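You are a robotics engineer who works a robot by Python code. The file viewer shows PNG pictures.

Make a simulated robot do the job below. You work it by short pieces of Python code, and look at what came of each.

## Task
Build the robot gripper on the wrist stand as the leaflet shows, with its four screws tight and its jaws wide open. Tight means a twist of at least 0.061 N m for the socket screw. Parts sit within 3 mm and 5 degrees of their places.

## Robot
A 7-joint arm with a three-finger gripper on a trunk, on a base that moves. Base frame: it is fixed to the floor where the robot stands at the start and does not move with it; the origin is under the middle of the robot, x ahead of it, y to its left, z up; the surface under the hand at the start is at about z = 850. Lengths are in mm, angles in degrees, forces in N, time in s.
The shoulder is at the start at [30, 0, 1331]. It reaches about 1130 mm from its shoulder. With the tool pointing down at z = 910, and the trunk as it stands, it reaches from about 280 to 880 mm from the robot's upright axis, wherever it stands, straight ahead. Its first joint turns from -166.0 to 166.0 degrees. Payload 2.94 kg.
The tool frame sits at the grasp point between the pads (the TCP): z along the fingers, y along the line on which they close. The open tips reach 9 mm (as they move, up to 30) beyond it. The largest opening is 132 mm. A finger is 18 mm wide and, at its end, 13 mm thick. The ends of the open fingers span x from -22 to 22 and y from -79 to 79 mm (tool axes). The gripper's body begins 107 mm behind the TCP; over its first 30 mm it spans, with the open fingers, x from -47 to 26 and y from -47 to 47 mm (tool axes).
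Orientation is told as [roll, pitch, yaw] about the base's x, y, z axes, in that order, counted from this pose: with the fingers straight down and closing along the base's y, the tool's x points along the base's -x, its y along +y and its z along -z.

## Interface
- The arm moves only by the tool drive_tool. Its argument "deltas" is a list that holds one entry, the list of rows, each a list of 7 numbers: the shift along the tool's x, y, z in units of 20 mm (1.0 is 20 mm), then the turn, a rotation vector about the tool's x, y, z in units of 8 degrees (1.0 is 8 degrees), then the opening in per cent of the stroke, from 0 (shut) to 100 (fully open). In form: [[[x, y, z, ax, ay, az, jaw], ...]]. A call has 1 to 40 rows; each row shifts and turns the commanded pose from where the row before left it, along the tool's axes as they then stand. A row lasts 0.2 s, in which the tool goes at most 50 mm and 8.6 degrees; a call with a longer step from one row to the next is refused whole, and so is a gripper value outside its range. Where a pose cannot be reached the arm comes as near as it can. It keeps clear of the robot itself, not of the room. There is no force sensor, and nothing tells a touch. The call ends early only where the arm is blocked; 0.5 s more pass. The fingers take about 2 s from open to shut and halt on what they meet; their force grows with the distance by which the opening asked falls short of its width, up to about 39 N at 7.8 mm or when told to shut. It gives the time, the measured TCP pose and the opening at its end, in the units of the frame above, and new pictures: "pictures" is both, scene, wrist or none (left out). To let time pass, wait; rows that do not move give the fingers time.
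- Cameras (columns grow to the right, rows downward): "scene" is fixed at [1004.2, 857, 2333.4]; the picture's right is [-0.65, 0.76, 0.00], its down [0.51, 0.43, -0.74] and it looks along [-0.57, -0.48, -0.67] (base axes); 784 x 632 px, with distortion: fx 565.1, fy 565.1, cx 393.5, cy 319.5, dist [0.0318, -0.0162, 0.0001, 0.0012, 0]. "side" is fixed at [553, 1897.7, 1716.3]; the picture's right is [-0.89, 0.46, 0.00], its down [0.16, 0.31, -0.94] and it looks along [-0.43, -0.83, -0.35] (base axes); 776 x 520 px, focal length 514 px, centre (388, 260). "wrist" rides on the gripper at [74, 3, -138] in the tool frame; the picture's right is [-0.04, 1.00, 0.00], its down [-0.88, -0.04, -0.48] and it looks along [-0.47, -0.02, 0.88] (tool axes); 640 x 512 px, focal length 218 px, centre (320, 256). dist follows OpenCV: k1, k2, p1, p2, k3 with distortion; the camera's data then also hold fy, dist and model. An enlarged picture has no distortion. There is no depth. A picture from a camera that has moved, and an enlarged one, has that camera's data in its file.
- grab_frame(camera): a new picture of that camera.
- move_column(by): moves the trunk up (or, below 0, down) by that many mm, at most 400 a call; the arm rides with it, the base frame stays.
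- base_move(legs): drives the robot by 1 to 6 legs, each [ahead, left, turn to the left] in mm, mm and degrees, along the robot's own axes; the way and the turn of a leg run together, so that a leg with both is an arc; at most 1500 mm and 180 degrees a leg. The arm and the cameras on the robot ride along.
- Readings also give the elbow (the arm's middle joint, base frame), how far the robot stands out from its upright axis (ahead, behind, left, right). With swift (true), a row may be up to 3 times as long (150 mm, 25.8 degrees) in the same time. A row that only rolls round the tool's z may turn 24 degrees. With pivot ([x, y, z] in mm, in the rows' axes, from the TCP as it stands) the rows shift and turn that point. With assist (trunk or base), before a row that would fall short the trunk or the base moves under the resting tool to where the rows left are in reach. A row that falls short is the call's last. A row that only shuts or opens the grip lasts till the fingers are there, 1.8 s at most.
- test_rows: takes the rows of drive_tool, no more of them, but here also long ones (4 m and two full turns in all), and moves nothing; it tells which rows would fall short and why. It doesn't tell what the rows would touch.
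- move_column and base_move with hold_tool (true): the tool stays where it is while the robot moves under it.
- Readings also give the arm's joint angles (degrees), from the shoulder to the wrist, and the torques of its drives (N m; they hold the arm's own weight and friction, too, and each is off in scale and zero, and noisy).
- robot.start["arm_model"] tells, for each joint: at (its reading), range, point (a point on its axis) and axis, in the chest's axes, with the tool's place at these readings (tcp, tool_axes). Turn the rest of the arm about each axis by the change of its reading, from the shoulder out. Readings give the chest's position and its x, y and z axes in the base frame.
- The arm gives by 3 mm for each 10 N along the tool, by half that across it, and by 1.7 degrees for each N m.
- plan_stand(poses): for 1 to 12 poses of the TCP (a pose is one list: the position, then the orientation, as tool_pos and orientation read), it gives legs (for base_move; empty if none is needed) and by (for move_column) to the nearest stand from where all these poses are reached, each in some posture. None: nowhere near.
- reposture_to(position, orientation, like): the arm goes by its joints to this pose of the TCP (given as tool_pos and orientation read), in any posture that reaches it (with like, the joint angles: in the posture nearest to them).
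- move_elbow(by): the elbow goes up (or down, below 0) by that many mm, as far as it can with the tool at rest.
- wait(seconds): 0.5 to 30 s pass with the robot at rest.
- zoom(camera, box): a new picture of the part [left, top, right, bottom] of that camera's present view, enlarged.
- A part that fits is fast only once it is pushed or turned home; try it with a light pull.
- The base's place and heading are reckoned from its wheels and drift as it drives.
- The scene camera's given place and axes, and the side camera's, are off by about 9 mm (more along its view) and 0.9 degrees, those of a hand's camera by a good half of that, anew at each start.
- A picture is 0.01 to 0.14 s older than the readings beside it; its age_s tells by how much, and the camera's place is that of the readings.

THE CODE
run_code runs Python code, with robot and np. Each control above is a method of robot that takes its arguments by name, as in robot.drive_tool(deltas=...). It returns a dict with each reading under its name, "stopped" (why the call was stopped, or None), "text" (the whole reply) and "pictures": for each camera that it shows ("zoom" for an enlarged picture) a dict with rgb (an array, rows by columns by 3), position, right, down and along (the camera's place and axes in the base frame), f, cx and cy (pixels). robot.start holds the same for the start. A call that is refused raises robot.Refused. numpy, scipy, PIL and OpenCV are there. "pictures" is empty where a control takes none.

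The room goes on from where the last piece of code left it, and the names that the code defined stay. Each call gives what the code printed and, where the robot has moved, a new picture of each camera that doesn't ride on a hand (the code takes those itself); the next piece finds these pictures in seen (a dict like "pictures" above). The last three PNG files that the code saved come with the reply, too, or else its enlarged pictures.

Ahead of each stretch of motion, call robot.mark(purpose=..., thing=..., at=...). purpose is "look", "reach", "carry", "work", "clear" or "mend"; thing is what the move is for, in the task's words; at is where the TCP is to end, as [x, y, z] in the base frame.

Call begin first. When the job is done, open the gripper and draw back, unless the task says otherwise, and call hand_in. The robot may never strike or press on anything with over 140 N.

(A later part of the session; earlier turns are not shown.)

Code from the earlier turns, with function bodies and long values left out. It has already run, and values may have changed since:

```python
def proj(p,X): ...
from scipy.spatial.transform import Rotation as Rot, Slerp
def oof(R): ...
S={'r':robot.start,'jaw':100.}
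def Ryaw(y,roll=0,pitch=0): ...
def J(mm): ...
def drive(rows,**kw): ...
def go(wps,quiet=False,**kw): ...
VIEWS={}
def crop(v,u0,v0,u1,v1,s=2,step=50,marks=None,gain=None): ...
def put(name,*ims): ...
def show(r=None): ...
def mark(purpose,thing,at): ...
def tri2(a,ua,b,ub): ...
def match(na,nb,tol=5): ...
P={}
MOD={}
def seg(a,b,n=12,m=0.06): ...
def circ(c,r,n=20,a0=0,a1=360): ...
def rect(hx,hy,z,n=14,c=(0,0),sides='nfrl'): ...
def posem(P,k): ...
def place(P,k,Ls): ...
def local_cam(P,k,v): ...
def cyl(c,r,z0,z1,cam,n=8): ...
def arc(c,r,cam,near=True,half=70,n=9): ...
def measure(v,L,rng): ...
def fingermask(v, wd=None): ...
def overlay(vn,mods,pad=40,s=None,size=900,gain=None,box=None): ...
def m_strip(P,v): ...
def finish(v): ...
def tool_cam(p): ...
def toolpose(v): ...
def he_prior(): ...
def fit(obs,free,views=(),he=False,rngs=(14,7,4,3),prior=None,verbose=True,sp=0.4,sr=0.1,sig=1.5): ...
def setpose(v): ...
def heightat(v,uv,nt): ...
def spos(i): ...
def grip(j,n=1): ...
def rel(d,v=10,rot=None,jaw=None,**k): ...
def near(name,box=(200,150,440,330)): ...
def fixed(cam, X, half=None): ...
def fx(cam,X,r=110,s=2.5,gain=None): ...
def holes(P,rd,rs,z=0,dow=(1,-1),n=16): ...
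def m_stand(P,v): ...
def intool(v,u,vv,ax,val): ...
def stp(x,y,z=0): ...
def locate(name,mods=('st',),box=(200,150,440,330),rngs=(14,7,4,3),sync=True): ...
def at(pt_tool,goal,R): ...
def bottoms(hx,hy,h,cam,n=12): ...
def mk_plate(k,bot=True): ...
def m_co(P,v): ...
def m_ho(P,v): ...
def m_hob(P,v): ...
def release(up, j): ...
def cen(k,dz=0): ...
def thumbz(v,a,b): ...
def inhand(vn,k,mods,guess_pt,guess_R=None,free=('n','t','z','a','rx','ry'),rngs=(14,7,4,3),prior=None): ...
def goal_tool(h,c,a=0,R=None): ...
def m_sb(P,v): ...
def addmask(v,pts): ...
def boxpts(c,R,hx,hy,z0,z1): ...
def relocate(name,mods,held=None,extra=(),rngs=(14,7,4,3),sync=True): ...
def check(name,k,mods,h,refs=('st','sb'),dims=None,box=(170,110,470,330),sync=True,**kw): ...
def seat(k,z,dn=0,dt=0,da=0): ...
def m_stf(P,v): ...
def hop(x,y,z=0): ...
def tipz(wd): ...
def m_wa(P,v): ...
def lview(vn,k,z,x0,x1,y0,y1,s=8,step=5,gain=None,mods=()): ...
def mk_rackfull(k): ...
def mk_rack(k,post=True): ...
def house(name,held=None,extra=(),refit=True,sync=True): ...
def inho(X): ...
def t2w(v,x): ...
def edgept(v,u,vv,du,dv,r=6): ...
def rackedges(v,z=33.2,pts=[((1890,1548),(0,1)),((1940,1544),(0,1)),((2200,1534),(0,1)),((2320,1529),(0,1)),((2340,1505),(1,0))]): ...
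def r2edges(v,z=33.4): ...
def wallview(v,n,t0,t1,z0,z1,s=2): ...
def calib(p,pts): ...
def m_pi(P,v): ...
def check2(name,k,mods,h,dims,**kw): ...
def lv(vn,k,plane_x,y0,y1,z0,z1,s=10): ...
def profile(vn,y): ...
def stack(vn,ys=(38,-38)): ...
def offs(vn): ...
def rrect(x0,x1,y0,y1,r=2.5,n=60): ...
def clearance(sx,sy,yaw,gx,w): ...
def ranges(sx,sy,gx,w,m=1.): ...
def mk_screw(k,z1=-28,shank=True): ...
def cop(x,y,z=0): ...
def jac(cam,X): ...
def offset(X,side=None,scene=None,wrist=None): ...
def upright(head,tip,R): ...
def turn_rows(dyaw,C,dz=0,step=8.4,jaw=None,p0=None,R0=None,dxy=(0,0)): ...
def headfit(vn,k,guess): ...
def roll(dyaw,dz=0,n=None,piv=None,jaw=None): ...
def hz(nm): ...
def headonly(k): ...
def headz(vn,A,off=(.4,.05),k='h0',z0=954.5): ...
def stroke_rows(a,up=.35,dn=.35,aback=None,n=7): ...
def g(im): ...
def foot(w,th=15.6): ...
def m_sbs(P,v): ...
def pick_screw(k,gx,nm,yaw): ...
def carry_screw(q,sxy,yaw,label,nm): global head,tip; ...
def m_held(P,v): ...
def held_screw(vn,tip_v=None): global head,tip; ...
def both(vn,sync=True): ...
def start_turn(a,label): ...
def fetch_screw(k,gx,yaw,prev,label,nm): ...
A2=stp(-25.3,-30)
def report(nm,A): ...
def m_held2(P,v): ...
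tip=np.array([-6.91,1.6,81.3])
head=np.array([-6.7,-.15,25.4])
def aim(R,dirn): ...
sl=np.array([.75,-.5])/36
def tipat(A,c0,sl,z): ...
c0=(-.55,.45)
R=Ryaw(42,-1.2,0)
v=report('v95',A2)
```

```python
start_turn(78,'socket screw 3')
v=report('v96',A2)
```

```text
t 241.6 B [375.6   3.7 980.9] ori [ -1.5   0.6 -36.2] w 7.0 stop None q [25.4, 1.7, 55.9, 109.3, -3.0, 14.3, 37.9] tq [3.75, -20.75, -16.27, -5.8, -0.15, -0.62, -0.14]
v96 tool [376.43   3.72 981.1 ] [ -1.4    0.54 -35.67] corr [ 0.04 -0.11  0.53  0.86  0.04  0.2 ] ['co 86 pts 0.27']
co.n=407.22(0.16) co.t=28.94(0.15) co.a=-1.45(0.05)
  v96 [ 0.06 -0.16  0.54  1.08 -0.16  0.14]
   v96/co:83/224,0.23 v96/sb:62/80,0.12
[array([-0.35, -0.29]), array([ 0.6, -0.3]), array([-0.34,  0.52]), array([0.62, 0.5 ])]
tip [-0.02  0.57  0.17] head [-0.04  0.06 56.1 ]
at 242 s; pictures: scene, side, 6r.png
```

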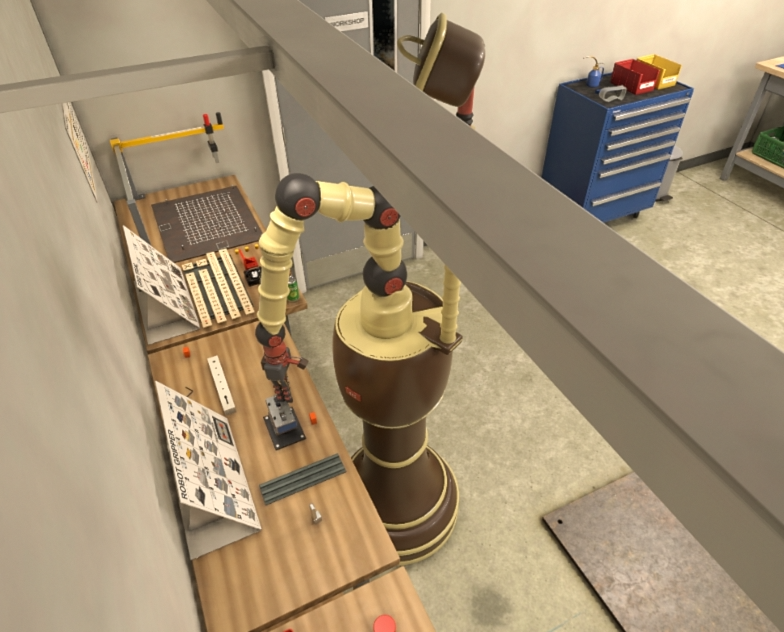

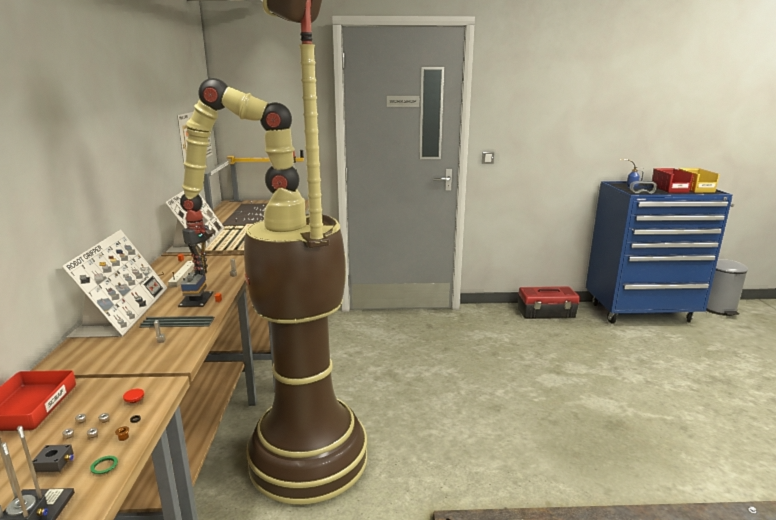

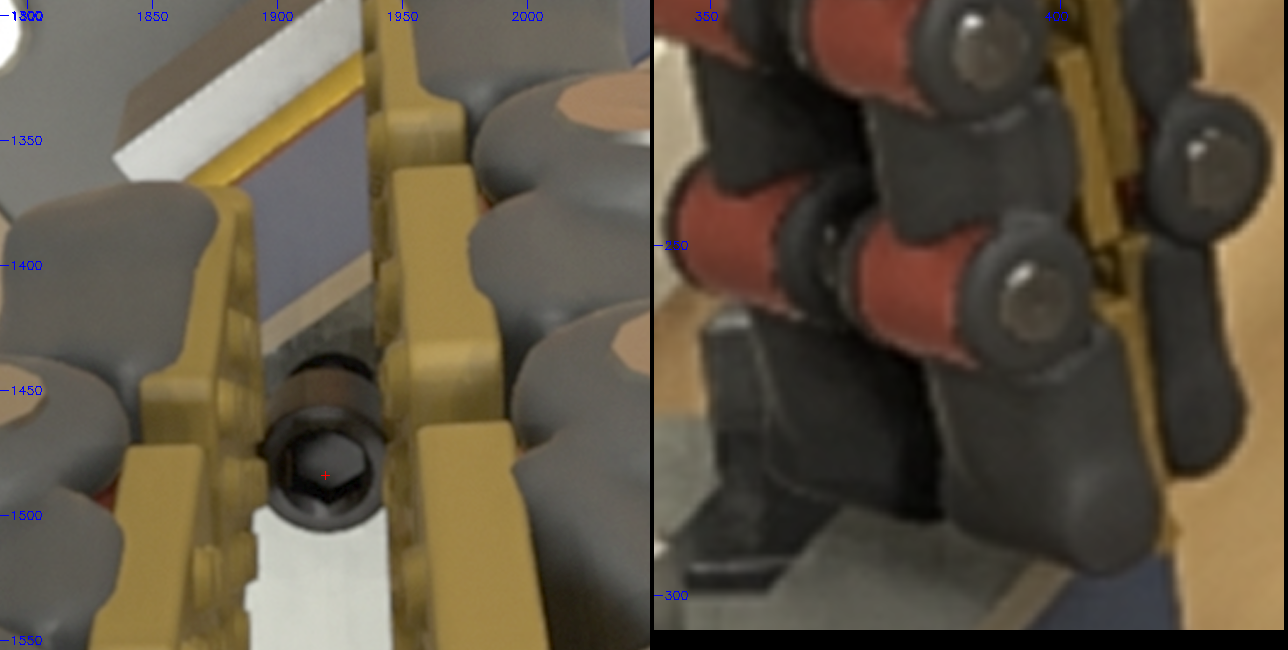

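```python
def fetch_screw(k,gx,yaw,prev,label,nm):
    pa,Ra=S['p'].copy(),S['R'].copy()
    mark('clear',prev,pa+[0,0,28])
    release(1.2,J(11.5)); S['p'],S['R']=pa,Ra
    Rg=Ryaw(yaw); hov=at([gx,-.2,50],cen(k),Rg); ya=oof(Ra)[2]
    mark('reach',label,at([gx,-.2,24.],cen(k),Rg))
    go([(pa+[0,0,22],Ra,14),(pa+[0,0,36],Ra,25),(hov+[-22,20,42],Ryaw(yaw+(ya-yaw)*.1),42),(hov,Rg,22)],v=42,blend=18,jaw=J(18),jaw_at=.45)
    v=locate(nm,('strip',),box=(200,130,530,290)); v['mask']*=0; v['gmin']=5
    fit([(nm,k)],[k+'.n',k+'.t'],sig=.7,rngs=(6,4,3),verbose=False)
    print(cen(k),S['R'].T@(cen(k)-S['p']))
    return v
v=fetch_screw('s3',-6.5,15,'socket screw 3','socket screw 4','v97')
put('a.png',crop(v,1400,780,2600,1740,.7,step=100,marks=np.vstack([[proj(v,cen(k)) for k in ('s3',)]]+[proj(v,L)[::3] for L in MOD['strip'](P,v)])),fx('side',cop(0,0,8),70,6))
```

```text
t 242.5 B [375.3   3.2 981.2] ori [ -1.5   0.6 -36.2] w 10.9 stop None q [25.4, 1.5, 55.9, 109.4, -3.1, 14.3, 38.0] tq [1.97, -20.2, -16.41, -5.61, -0.06, -0.13, -0.1]
t 245.7 B [ 538.2 -135.4  958. ] ori [ 0.1 -0.2 14.6] w 18.1 stop None q [40.7, 22.5, 46.4, 85.4, 0.5, 25.3, -31.5] tq [2.35, -31.32, -20.19, -8.62, -0.03, -0.28, -0.1]
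  err [-0.96 -1.59 -0.6 ] rows 13
v97 tool [ 538.29 -135.42  957.98] [ 0.1  -0.2  14.65] corr [ 0.   -0.    0.05  0.08 -0.   -0.02] ['strip 41 pts 0.04']
[ 545.56 -132.32  908.6 ] [-7.65  1.07 49.41]
at 246 s; pictures: scene, side, a.png
```

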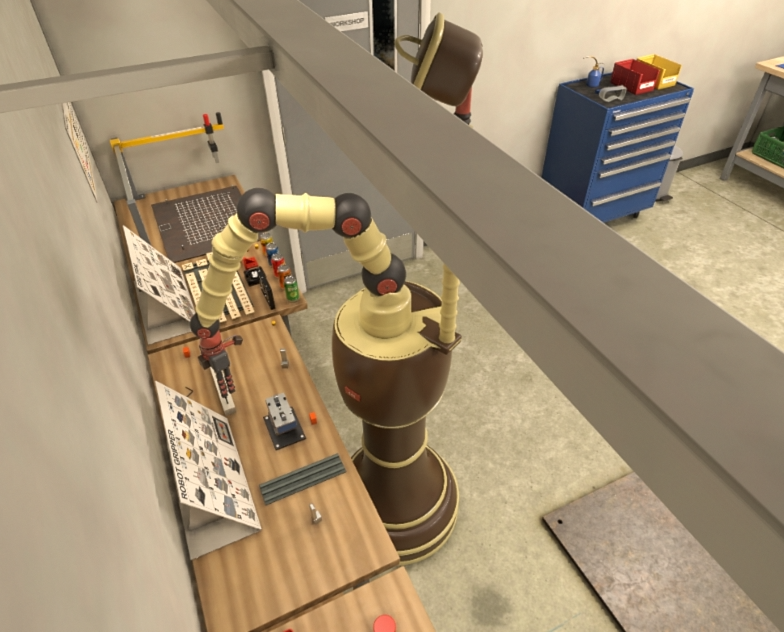

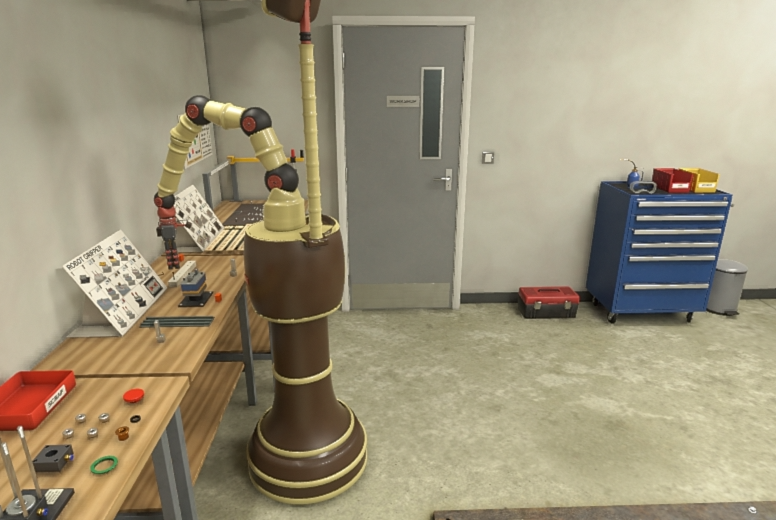

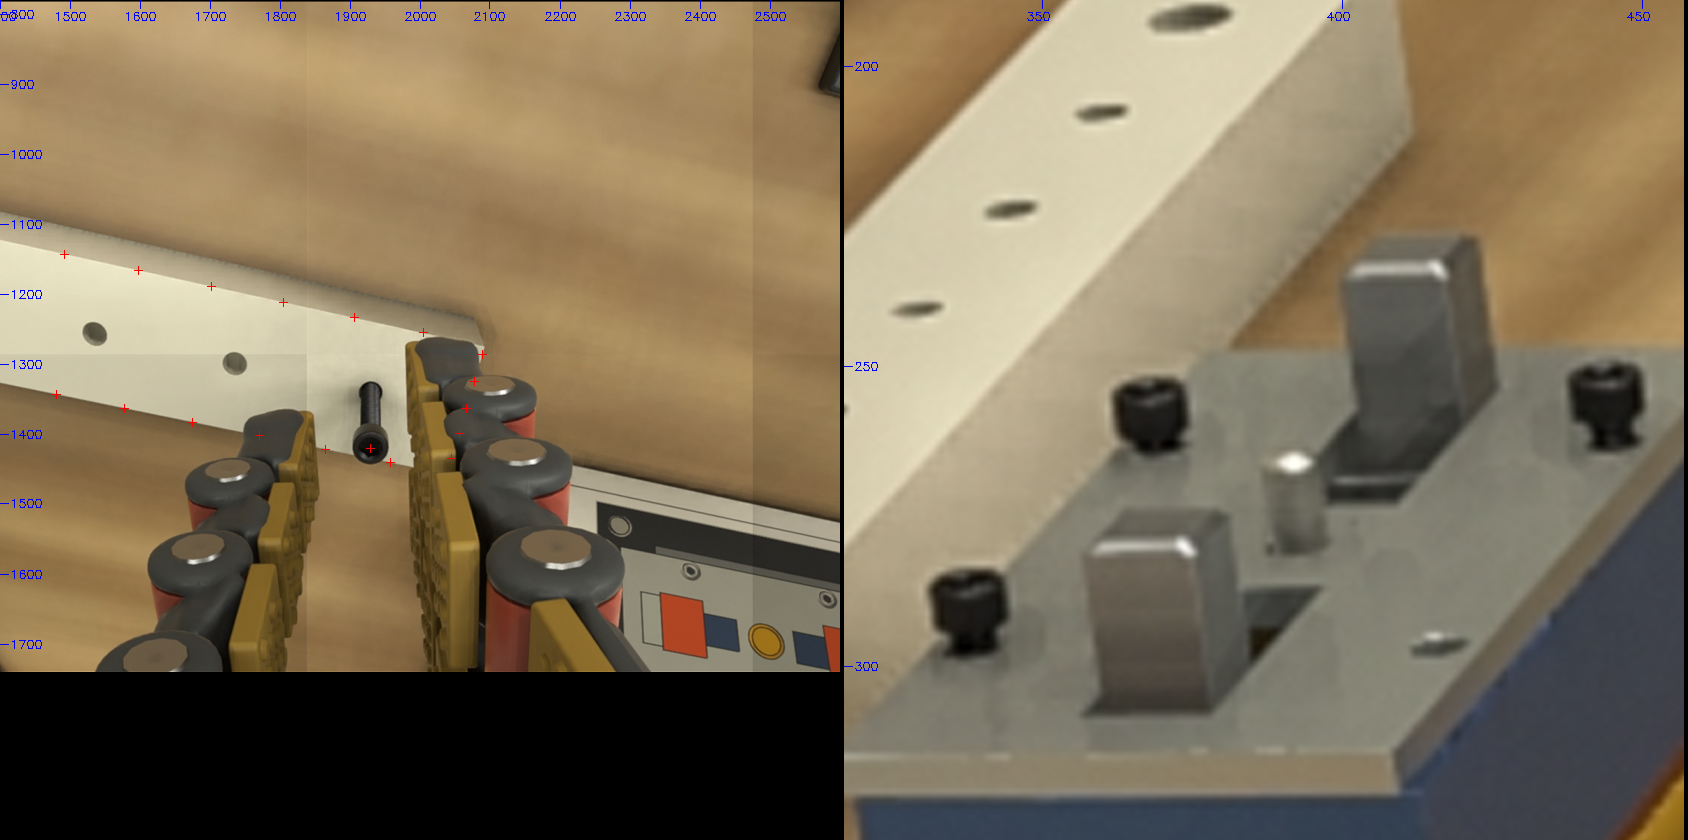

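```python
def pick_screw(k,gx,nm,yaw,dz=23.5):
    Rg=Ryaw(yaw); tgt=at([gx,-.2,dz],cen(k),Rg)
    go([(tgt+[0,0,9],Rg,14),(tgt,Rg,8)],v=14,jaw=J(15))
    v=locate(nm+'a',('strip',),box=(200,130,530,290)); v['mask']*=0; v['gmin']=5
    fit([(nm+'a',k)],[k+'.n',k+'.t'],sig=.7,rngs=(6,4,3),verbose=False)
    q=S['R'].T@(cen(k)-S['p']); print('head in tool',q); d=q-[gx,-.2,dz]
    if np.abs(d).max()>.8: drive([[d[0]/20,d[1]/20,d[2]/20,0,0,0,S['jaw']],[0,0,0,0,0,0,0.]]); show()
    else: grip(0)
    v=locate(nm+'b',('strip',),box=(200,130,530,290)); q=S['R'].T@(cen(k)-S['p']); print('head in tool',q)
    return q
q=pick_screw('s3',-6.5,'v98',18)
v=VIEWS['v98b']; im=crop(v,1750,1280,2100,1630,2,step=100,marks=[proj(v,cen('s3'))],gain=.7)
assert 6.9<S['r']['gripper_width']<8.6
v=carry_screw(q,(-25.3,30),78,'socket screw 4','v99')
mk=[proj(v,S['p']+S['R']@x) for x in (head,tip)]+[proj(v,cop(-25.3,30))]
put('a.png',im,crop(v,1820,1280,2020,1580,3,step=50,marks=mk,gain=.7))
put('b.png',crop(v,1200,800,2700,2000,.8,step=200))
```

```text
t 247.7 B [ 539.5 -133.3  930.9] ori [ 0.2  0.1 18. ] w 15.1 stop None q [40.5, 25.5, 47.0, 83.5, 0.6, 23.9, -34.7] tq [2.28, -32.84, -19.81, -7.69, 0.03, -0.26, -0.09]
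  err [ 0.23  0.86 -1.2 ] rows 5
v98a tool [ 539.48 -133.28  932.24] [ 0.2   0.07 17.95] corr [ 0.01 -0.03 -0.05 -0.06  0.    1.34] ['strip 32 pts 0.04']
head in tool [-6.12 -0.75 23.63]
t 248.9 B [ 539.4 -132.9  931.1] ori [-0.1 -0.1 18. ] w 8.1 stop None q [40.4, 25.2, 47.2, 83.8, 0.4, 23.3, -34.4] tq [2.52, -32.28, -20.13, -7.8, 0.03, -0.2, -0.15]
v98b tool [ 539.22 -132.91  932.49] [-0.11 -0.13 17.94] corr [-0.   -0.03 -0.06 -0.16  0.    1.39] ['strip 32 pts 0.05']
head in tool [-6.18 -1.05 23.91]
t 252.9 B [ 380.6   54.1 1031.2] ori [ 0.2  0.  77.9] w 7.5 stop None q [17.9, -3.6, 51.1, 113.3, 0.0, 19.3, -71.4] tq [2.77, -19.86, -17.06, -7.19, 0.02, -0.11, -0.14]
  err [-0.6   0.64 -1.34] rows 15
v99 tool [ 381.34   53.58 1032.74] [ 0.18  0.03 77.86] corr [-0.04 -0.02 -0.04  0.69 -0.56  1.54] ['co 134 pts 0.40']
at 253 s; pictures: scene, side, a.png, b.png
```

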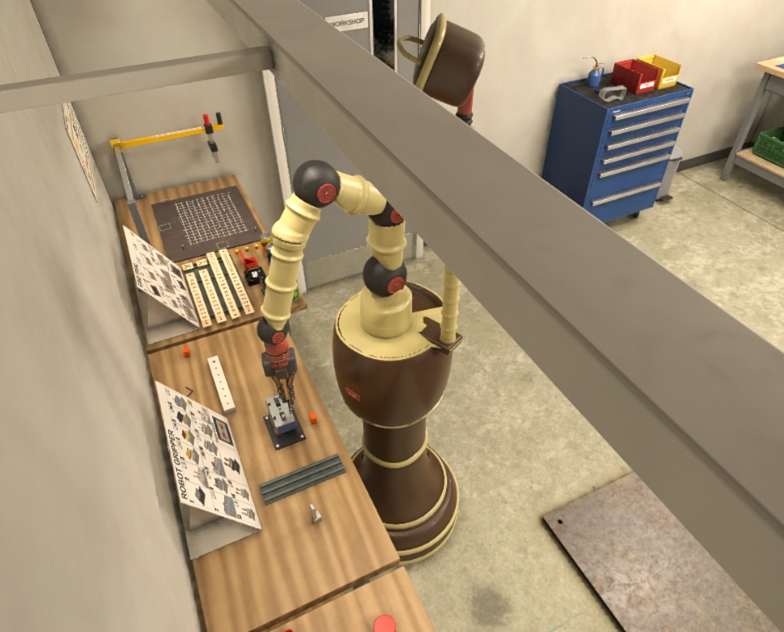

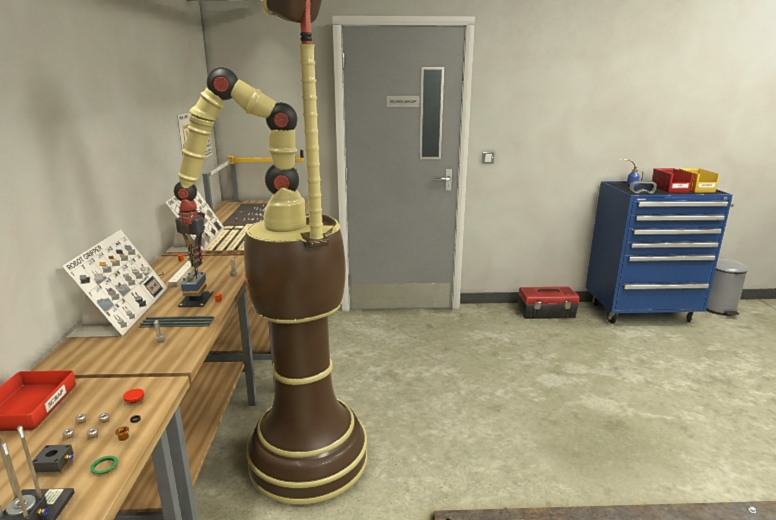

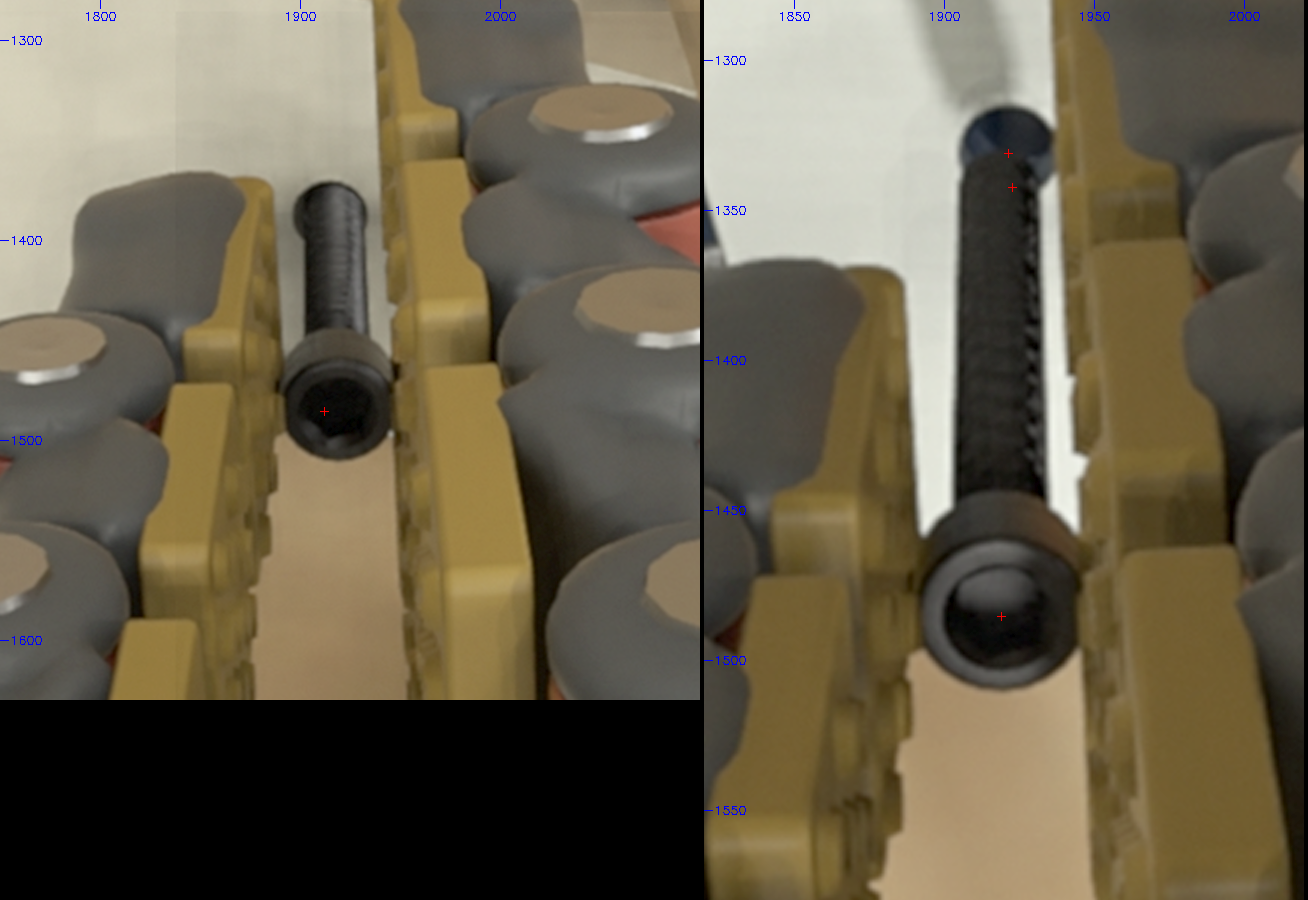

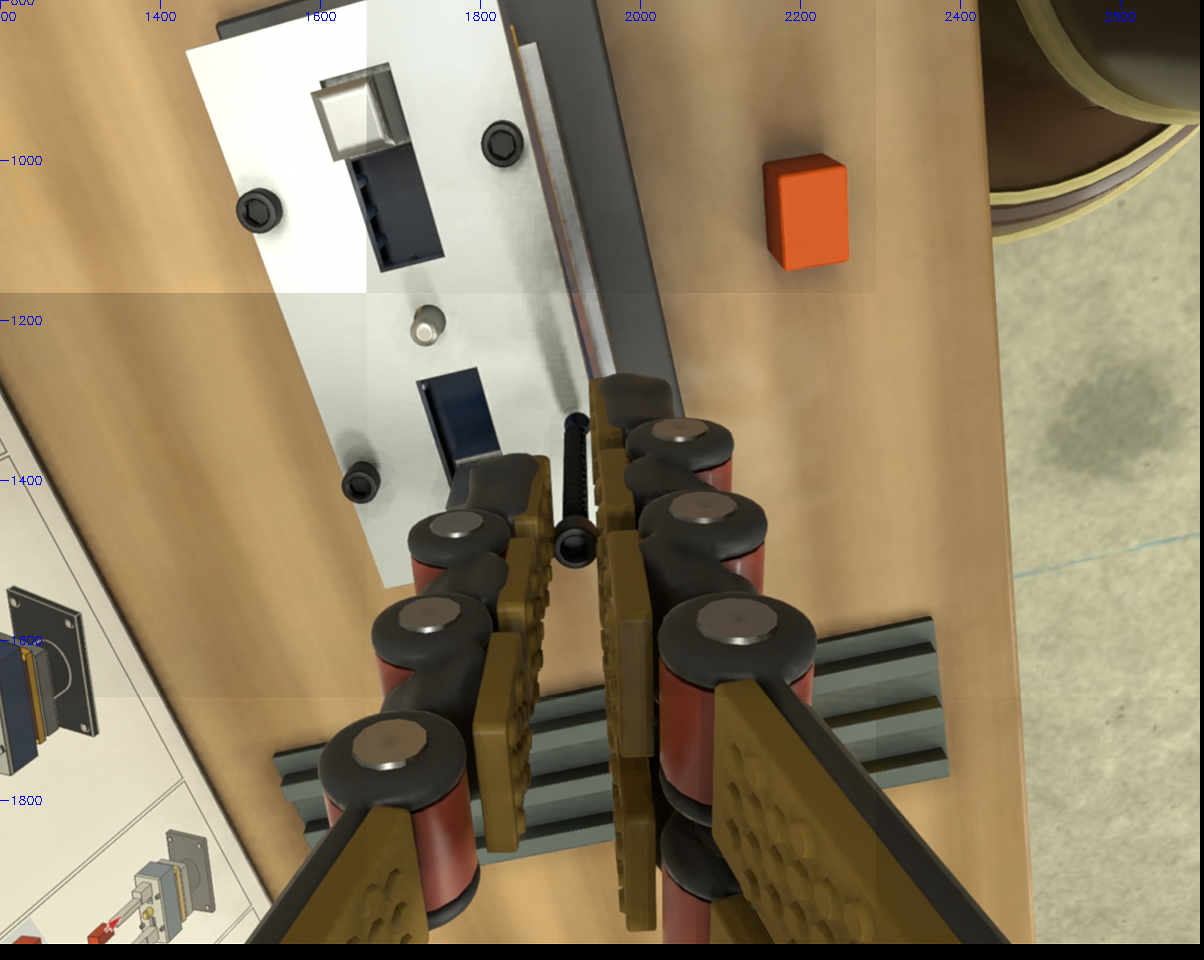

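```python
A3=stp(-25.3,30)
both('v99'); held_screw('v99',1330.5)
print('tip vs stand',S['p']+S['R']@tip-A3,'vs cover',S['p']+S['R']@tip-cop(-25.3,30))
v=VIEWS['v99']; hole=place(P,'co',[circ([-25.3,30,-5],3.0,16)])[0]; h2=place(P,'st',[circ([-25.3,30,42.15],3.0,16)])[0]
put('a.png',crop(v,1885,1295,1960,1370,9,step=20,marks=np.vstack([proj(v,hole),[proj(v,S['p']+S['R']@tip)]]),gain=.5),crop(v,1885,1295,1960,1370,9,step=20,marks=proj(v,h2),gain=.5))
```

```text
co.n=406.97(0.26) co.t=29.02(0.25) co.a=-1.42(0.06)
  v99 [-0.04 -0.   -0.02  0.46 -0.48  1.57]
   v99/co:133/224,0.41 v99/sb:42/80,0.05
[array([-0.58, -0.19]), array([ 0.34, -0.21]), array([-0.57,  0.59]), array([0.36, 0.57])]
head [-6.25 -0.15 23.91] tip [-6.03 -0.79 79.91]
tip vs stand [ 0.81  0.32 53.36] vs cover [ 0.45 -0.25  6.21]
at 253 s; pictures: a.png
```

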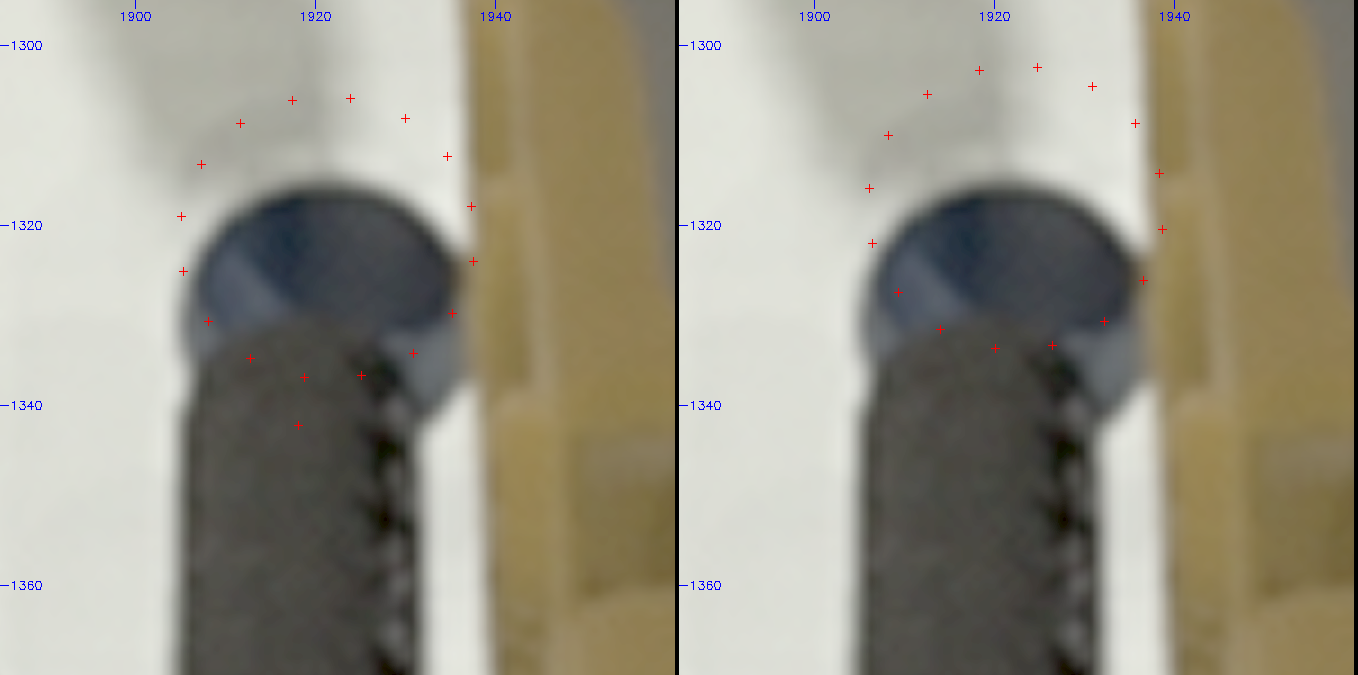

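```python
R=upright(head,tip,S['R'])
go([(at(tip,A3+[.1,.35,49],R),R,4),(at(tip,A3+[.0,.3,45],R),R,4),(at(tip,A3+[-.3,.1,39.7],R),R,3)],v=4,blend=1.5,ease=1)
v=report('v100',A3)
```

```text
t 254.2 B [ 381.    52.4 1018.3] ori [ 0.6 -0.3 78. ] w 7.5 stop None q [18.7, -2.0, 52.1, 112.3, 2.2, 17.9, -74.3] tq [3.06, -21.06, -17.59, -6.97, 0.01, -0.29, -0.07]
  err [ 0.41 -0.51 -0.78] rows 5
v100 tool [ 381.17   52.13 1018.65] [ 0.75 -0.35 77.77] corr [ 0.08  0.13 -0.22  0.19 -0.29  0.35] ['co 130 pts 0.37']
co.n=407.23(0.24) co.t=29.10(0.21) co.a=-1.30(0.06)
  v100 [ 0.1   0.23 -0.11  0.52 -0.29  0.41]
   v100/co:132/224,0.39 v100/sb:40/80,0.08
[array([-0.26, -0.06]), array([ 0.54, -0.07]), array([-0.25,  0.61]), array([0.55, 0.6 ])]
tip [ 0.43 -0.48 39.35] head [ 0.57 -0.64 95.35]
at 254 s; pictures: scene, side, 0r.png
```

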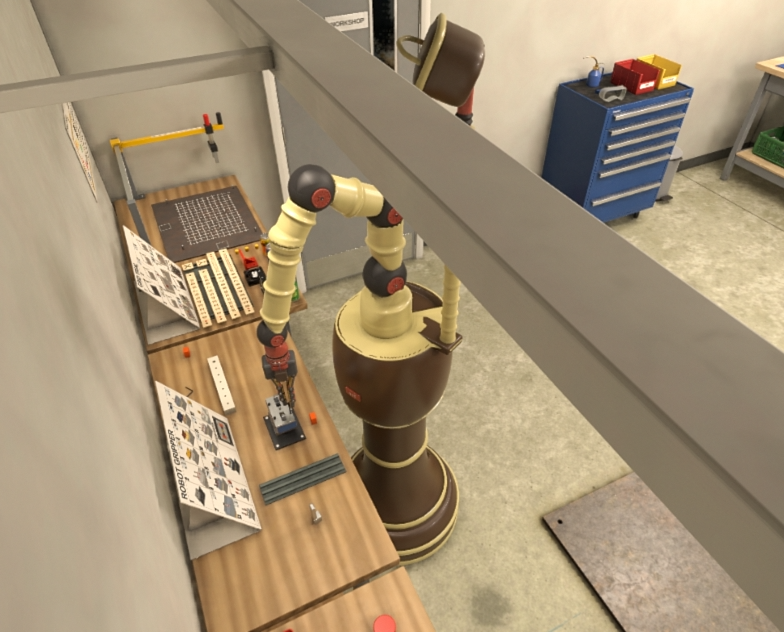

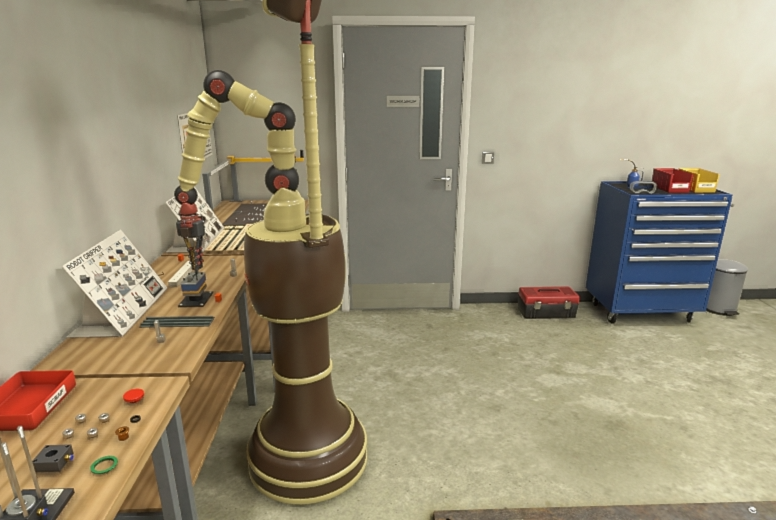

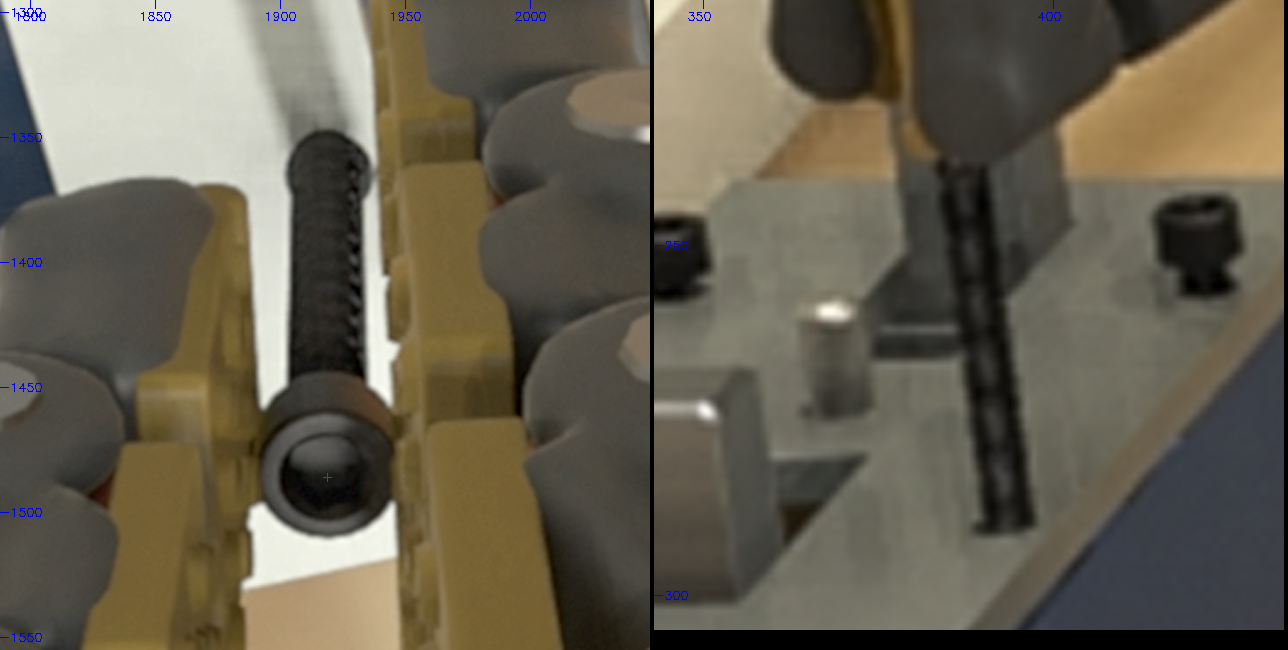

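```python
R=aim(S['R'],[.006,0,-1])
go([(at(tip,A3+[.15,.1,27],R),R,10),(at(tip,A3+[.25,.1,15],R),R,10),(at(tip,A3+[.3,.1,9.6],R),R,4)],v=10)
v=report('v101',A3)
```

```text
t 256.0 B [380.7  52.4 988.7] ori [ 0.2 -0.4 77.9] w 7.5 stop None q [18.3, 1.1, 54.5, 110.5, 1.5, 13.8, -73.3] tq [2.63, -20.8, -16.75, -5.63, 0.08, -0.25, -0.16]
  err [-0.02 -0.54 -0.28] rows 6
v101 tool [381.31  52.95 989.66] [ 0.21 -0.4  77.37] corr [ 0.    0.01 -0.53  0.64  0.56  0.96] ['co 112 pts 0.46']
co.n=406.42(0.20) co.t=28.98(0.18) co.a=-0.73(0.06)
  v101 [-0.13  0.06 -0.02 -0.34  0.31  0.96]
   v101/co:116/224,0.36 v101/sb:38/80,0.07
[array([-0.77,  0.06]), array([-0.57,  0.06]), array([-0.77,  0.23]), array([-0.57,  0.23])]
tip [ 0.05 -0.21 10.28] head [-0.37 -0.15 66.28]
at 256 s; pictures: scene, side, 1r.png
```

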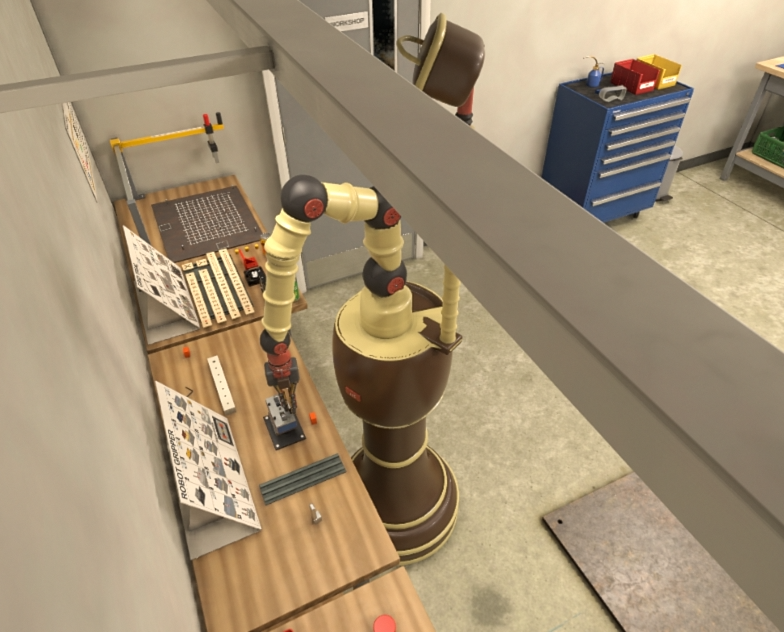

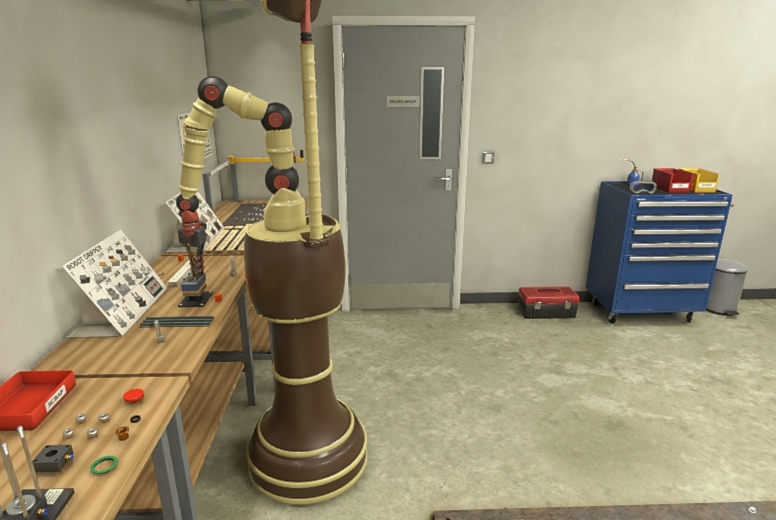

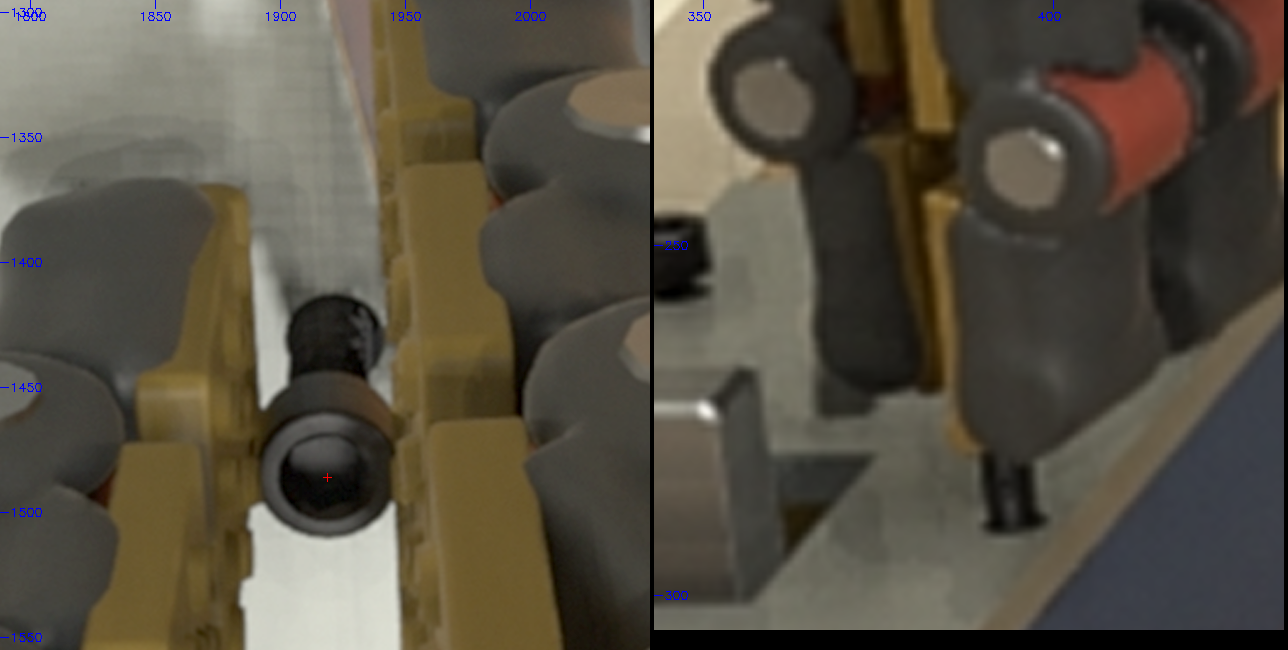

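```python
R=S['R']; go([(at(tip,A3+[.25,0,-1.0],R),R)],v=5)
v=report('v102',A3)
z=(S['p']+S['R']@tip-A3)[2]
if z<1.2:
    start_turn(77,'socket screw 4'); v=report('v103',A3)
```

```text
t 257.1 B [380.8  52.5 979.6] ori [ 0.1 -0.4 77.9] w 7.5 stop None q [18.3, 2.3, 55.4, 109.6, 1.6, 12.5, -73.4] tq [2.97, -19.65, -15.38, -4.93, 0.04, -0.06, -0.11]
  err [ 0.33 -0.45  1.22] rows 5
v102 tool [380.49  53.03 979.12] [ 0.21 -0.3  77.89] corr [-0.08  0.13 -0.01 -0.36  0.55 -0.48] ['co 106 pts 0.41']
co.n=406.49(0.19) co.t=28.98(0.16) co.a=-0.71(0.06)
  v102 [-0.14  0.21 -0.01 -0.24  0.6  -0.45]
   v102/co:111/224,0.34 v102/sb:38/80,0.09
[array([-0.69,  0.07]), array([-0.51,  0.07]), array([-0.69,  0.22]), array([-0.51,  0.22])]
tip [ 0.26  0.11 -0.24] head [-0.1   0.2  55.77]
t 258.7 B [375.3  58.9 978. ] ori [ 0.1 -0.3  1.2] w 7.5 stop None q [17.0, 3.2, 53.8, 111.5, 0.8, 11.0, 5.3] tq [2.79, -20.82, -15.64, -5.0, 0.2, -0.49, -0.24]
v103 tool [375.76  59.41 978.72] [ 0.03 -0.31  1.7 ] corr [-0.07 -0.01  0.5   0.43  0.54  0.72] ['co 56 pts 0.20']
co.n=406.54(0.17) co.t=28.96(0.17) co.a=-0.76(0.06)
  v103 [ 0.02 -0.14  0.59  0.36  0.39  0.7 ]
   v103/co:56/224,0.16 v103/sb:66/80,0.14
[array([-0.66,  0.04]), array([-0.43,  0.03]), array([-0.66,  0.23]), array([-0.43,  0.23])]
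tip [ 0.28 -0.23 -0.66] head [ 0.05  0.3  55.34]
at 259 s; pictures: scene, side, 2r.png, 3r.png
```

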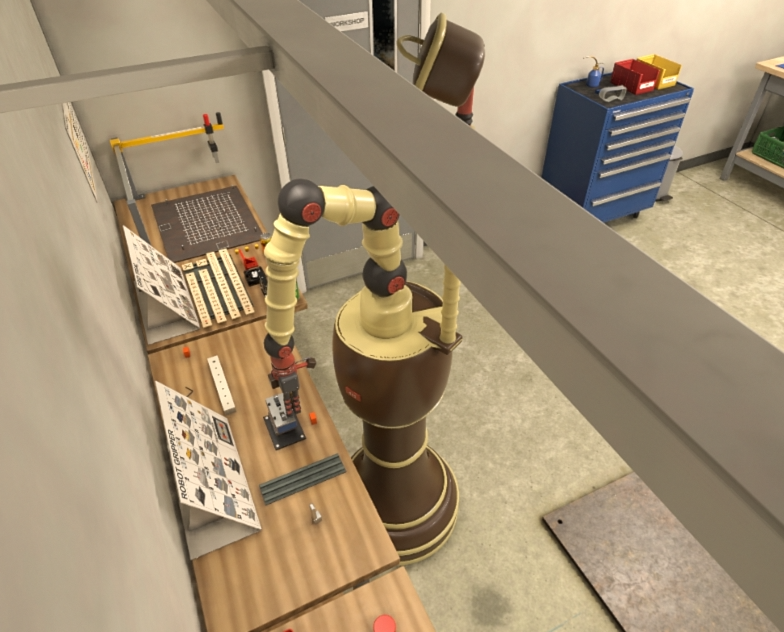

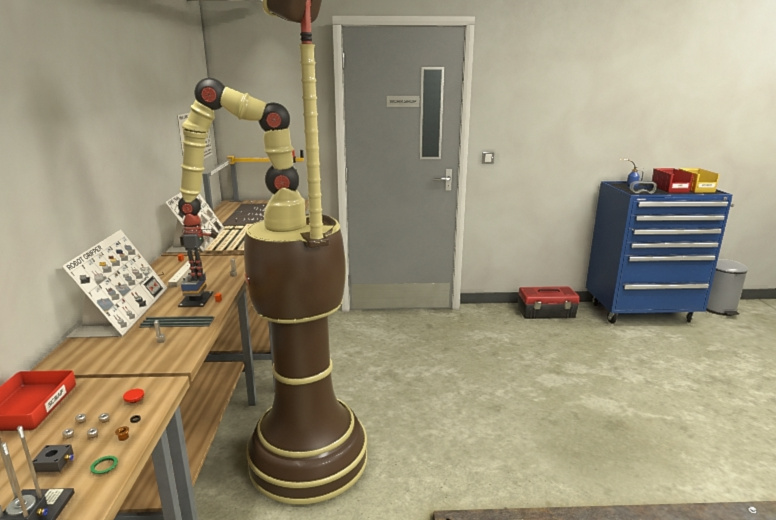

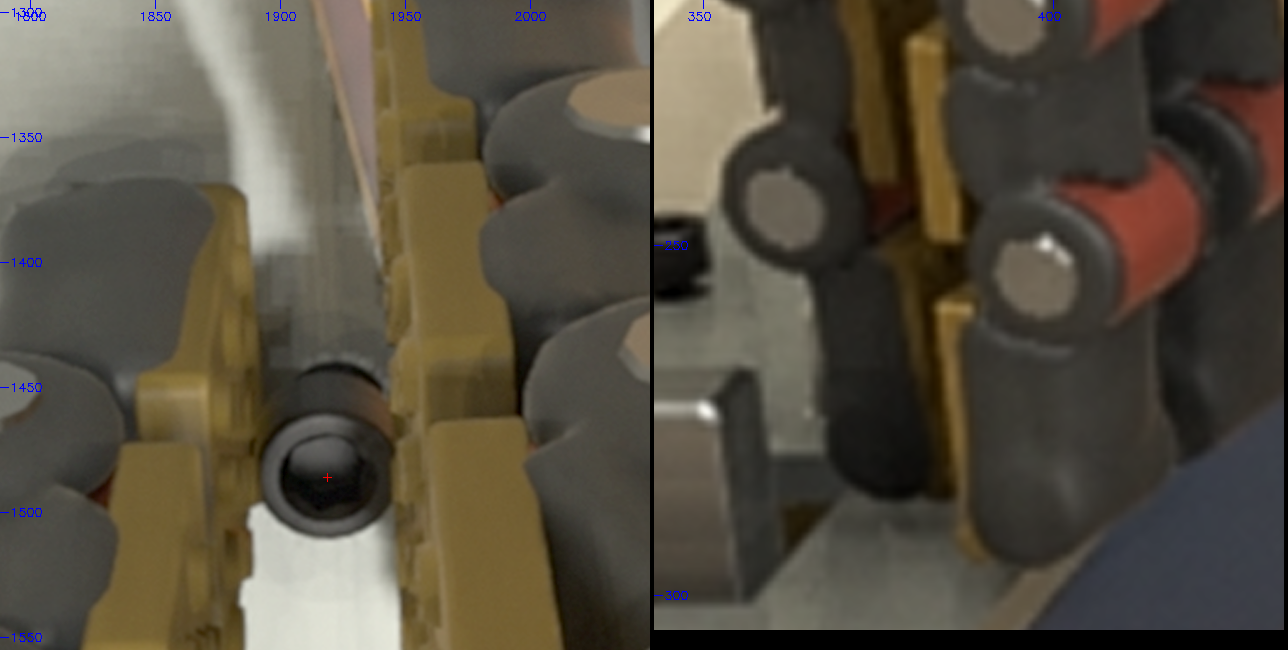

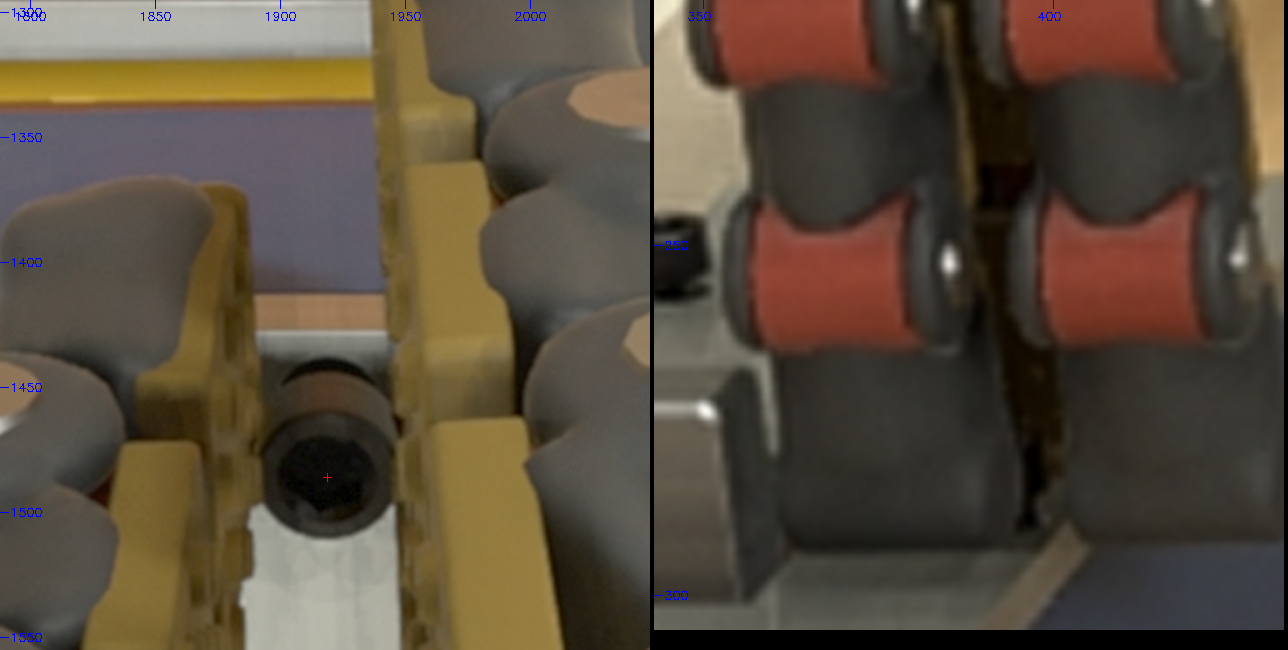

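```python
WO=J(12.5)
pa,Ra=S['p'].copy(),S['R'].copy()
Rz=Ryaw(0)
def headpos(A): return np.array([A[0],A[1],0])
def tool_for(A,x,y,z=978.6,R=None):
    R=Rz if R is None else R
    p=at([x,y,27.],A,R); p[2]=z; return p
mark('work','socket screw 4',tool_for(A3,-20,.5))
release(1.0,WO); S['p'],S['R']=pa,Ra
go([(tool_for(A3,-19.8,.5),Rz)],v=10,ease=1)
def look(nm,A,z0=954.5,save=True):
    v=locate(nm,('co',),box=(170,110,470,330)); both(nm)
    q=S['R'].T@(A+[0,0,z0-A[2]]-S['p']); print('axis in tool',q)
    u,w=proj(v,A+[0,0,z0-A[2]]); im=crop(v,u-60,w-60,u+60,w+60,5,step=50,gain=.45,marks=[(u,w)])
    if save: put(nm[-1]+'k.png',im,crop(v,u-250,w-250,u+250,w+250,1.2,step=100),fx('side',A+[0,0,55],40,7.5))
    v['im']=im
    return v
v=look('v104',A3)
```

```text
t 259.7 B [375.3  58.5 978.1] ori [ 0.1 -0.2  1.3] w 13.0 stop None q [17.0, 3.2, 53.8, 111.5, 1.0, 11.1, 5.1] tq [2.38, -21.82, -16.94, -4.9, -0.08, -0.31, -0.11]
t 260.8 B [361.2  58.2 978.7] ori [ 0.  -0.2 -0.8] w 13.0 stop None q [16.7, 2.1, 54.4, 113.2, 0.5, 10.0, 7.8] tq [2.16, -20.97, -16.5, -5.27, 0.02, -0.32, -0.12]
  err [-1.11 -0.39  0.1 ] rows 3
v104 tool [361.95  58.73 979.21] [ 0.03 -0.25 -0.79] corr [ 0.03 -0.05  0.01  0.8   0.56  0.51] ['co 55 pts 0.19']
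co.n=406.62(0.18) co.t=28.82(0.19) co.a=-0.76(0.06)
  v104 [ 0.05 -0.09  0.03  0.86  0.37  0.47]
   v104/co:55/224,0.21 v104/sb:55/80,0.14
[array([-0.59, -0.11]), array([-0.35, -0.11]), array([-0.58,  0.08]), array([-0.35,  0.08])]
axis in tool [-19.92   0.77  24.78]
at 261 s; pictures: scene, side, 4k.png
```

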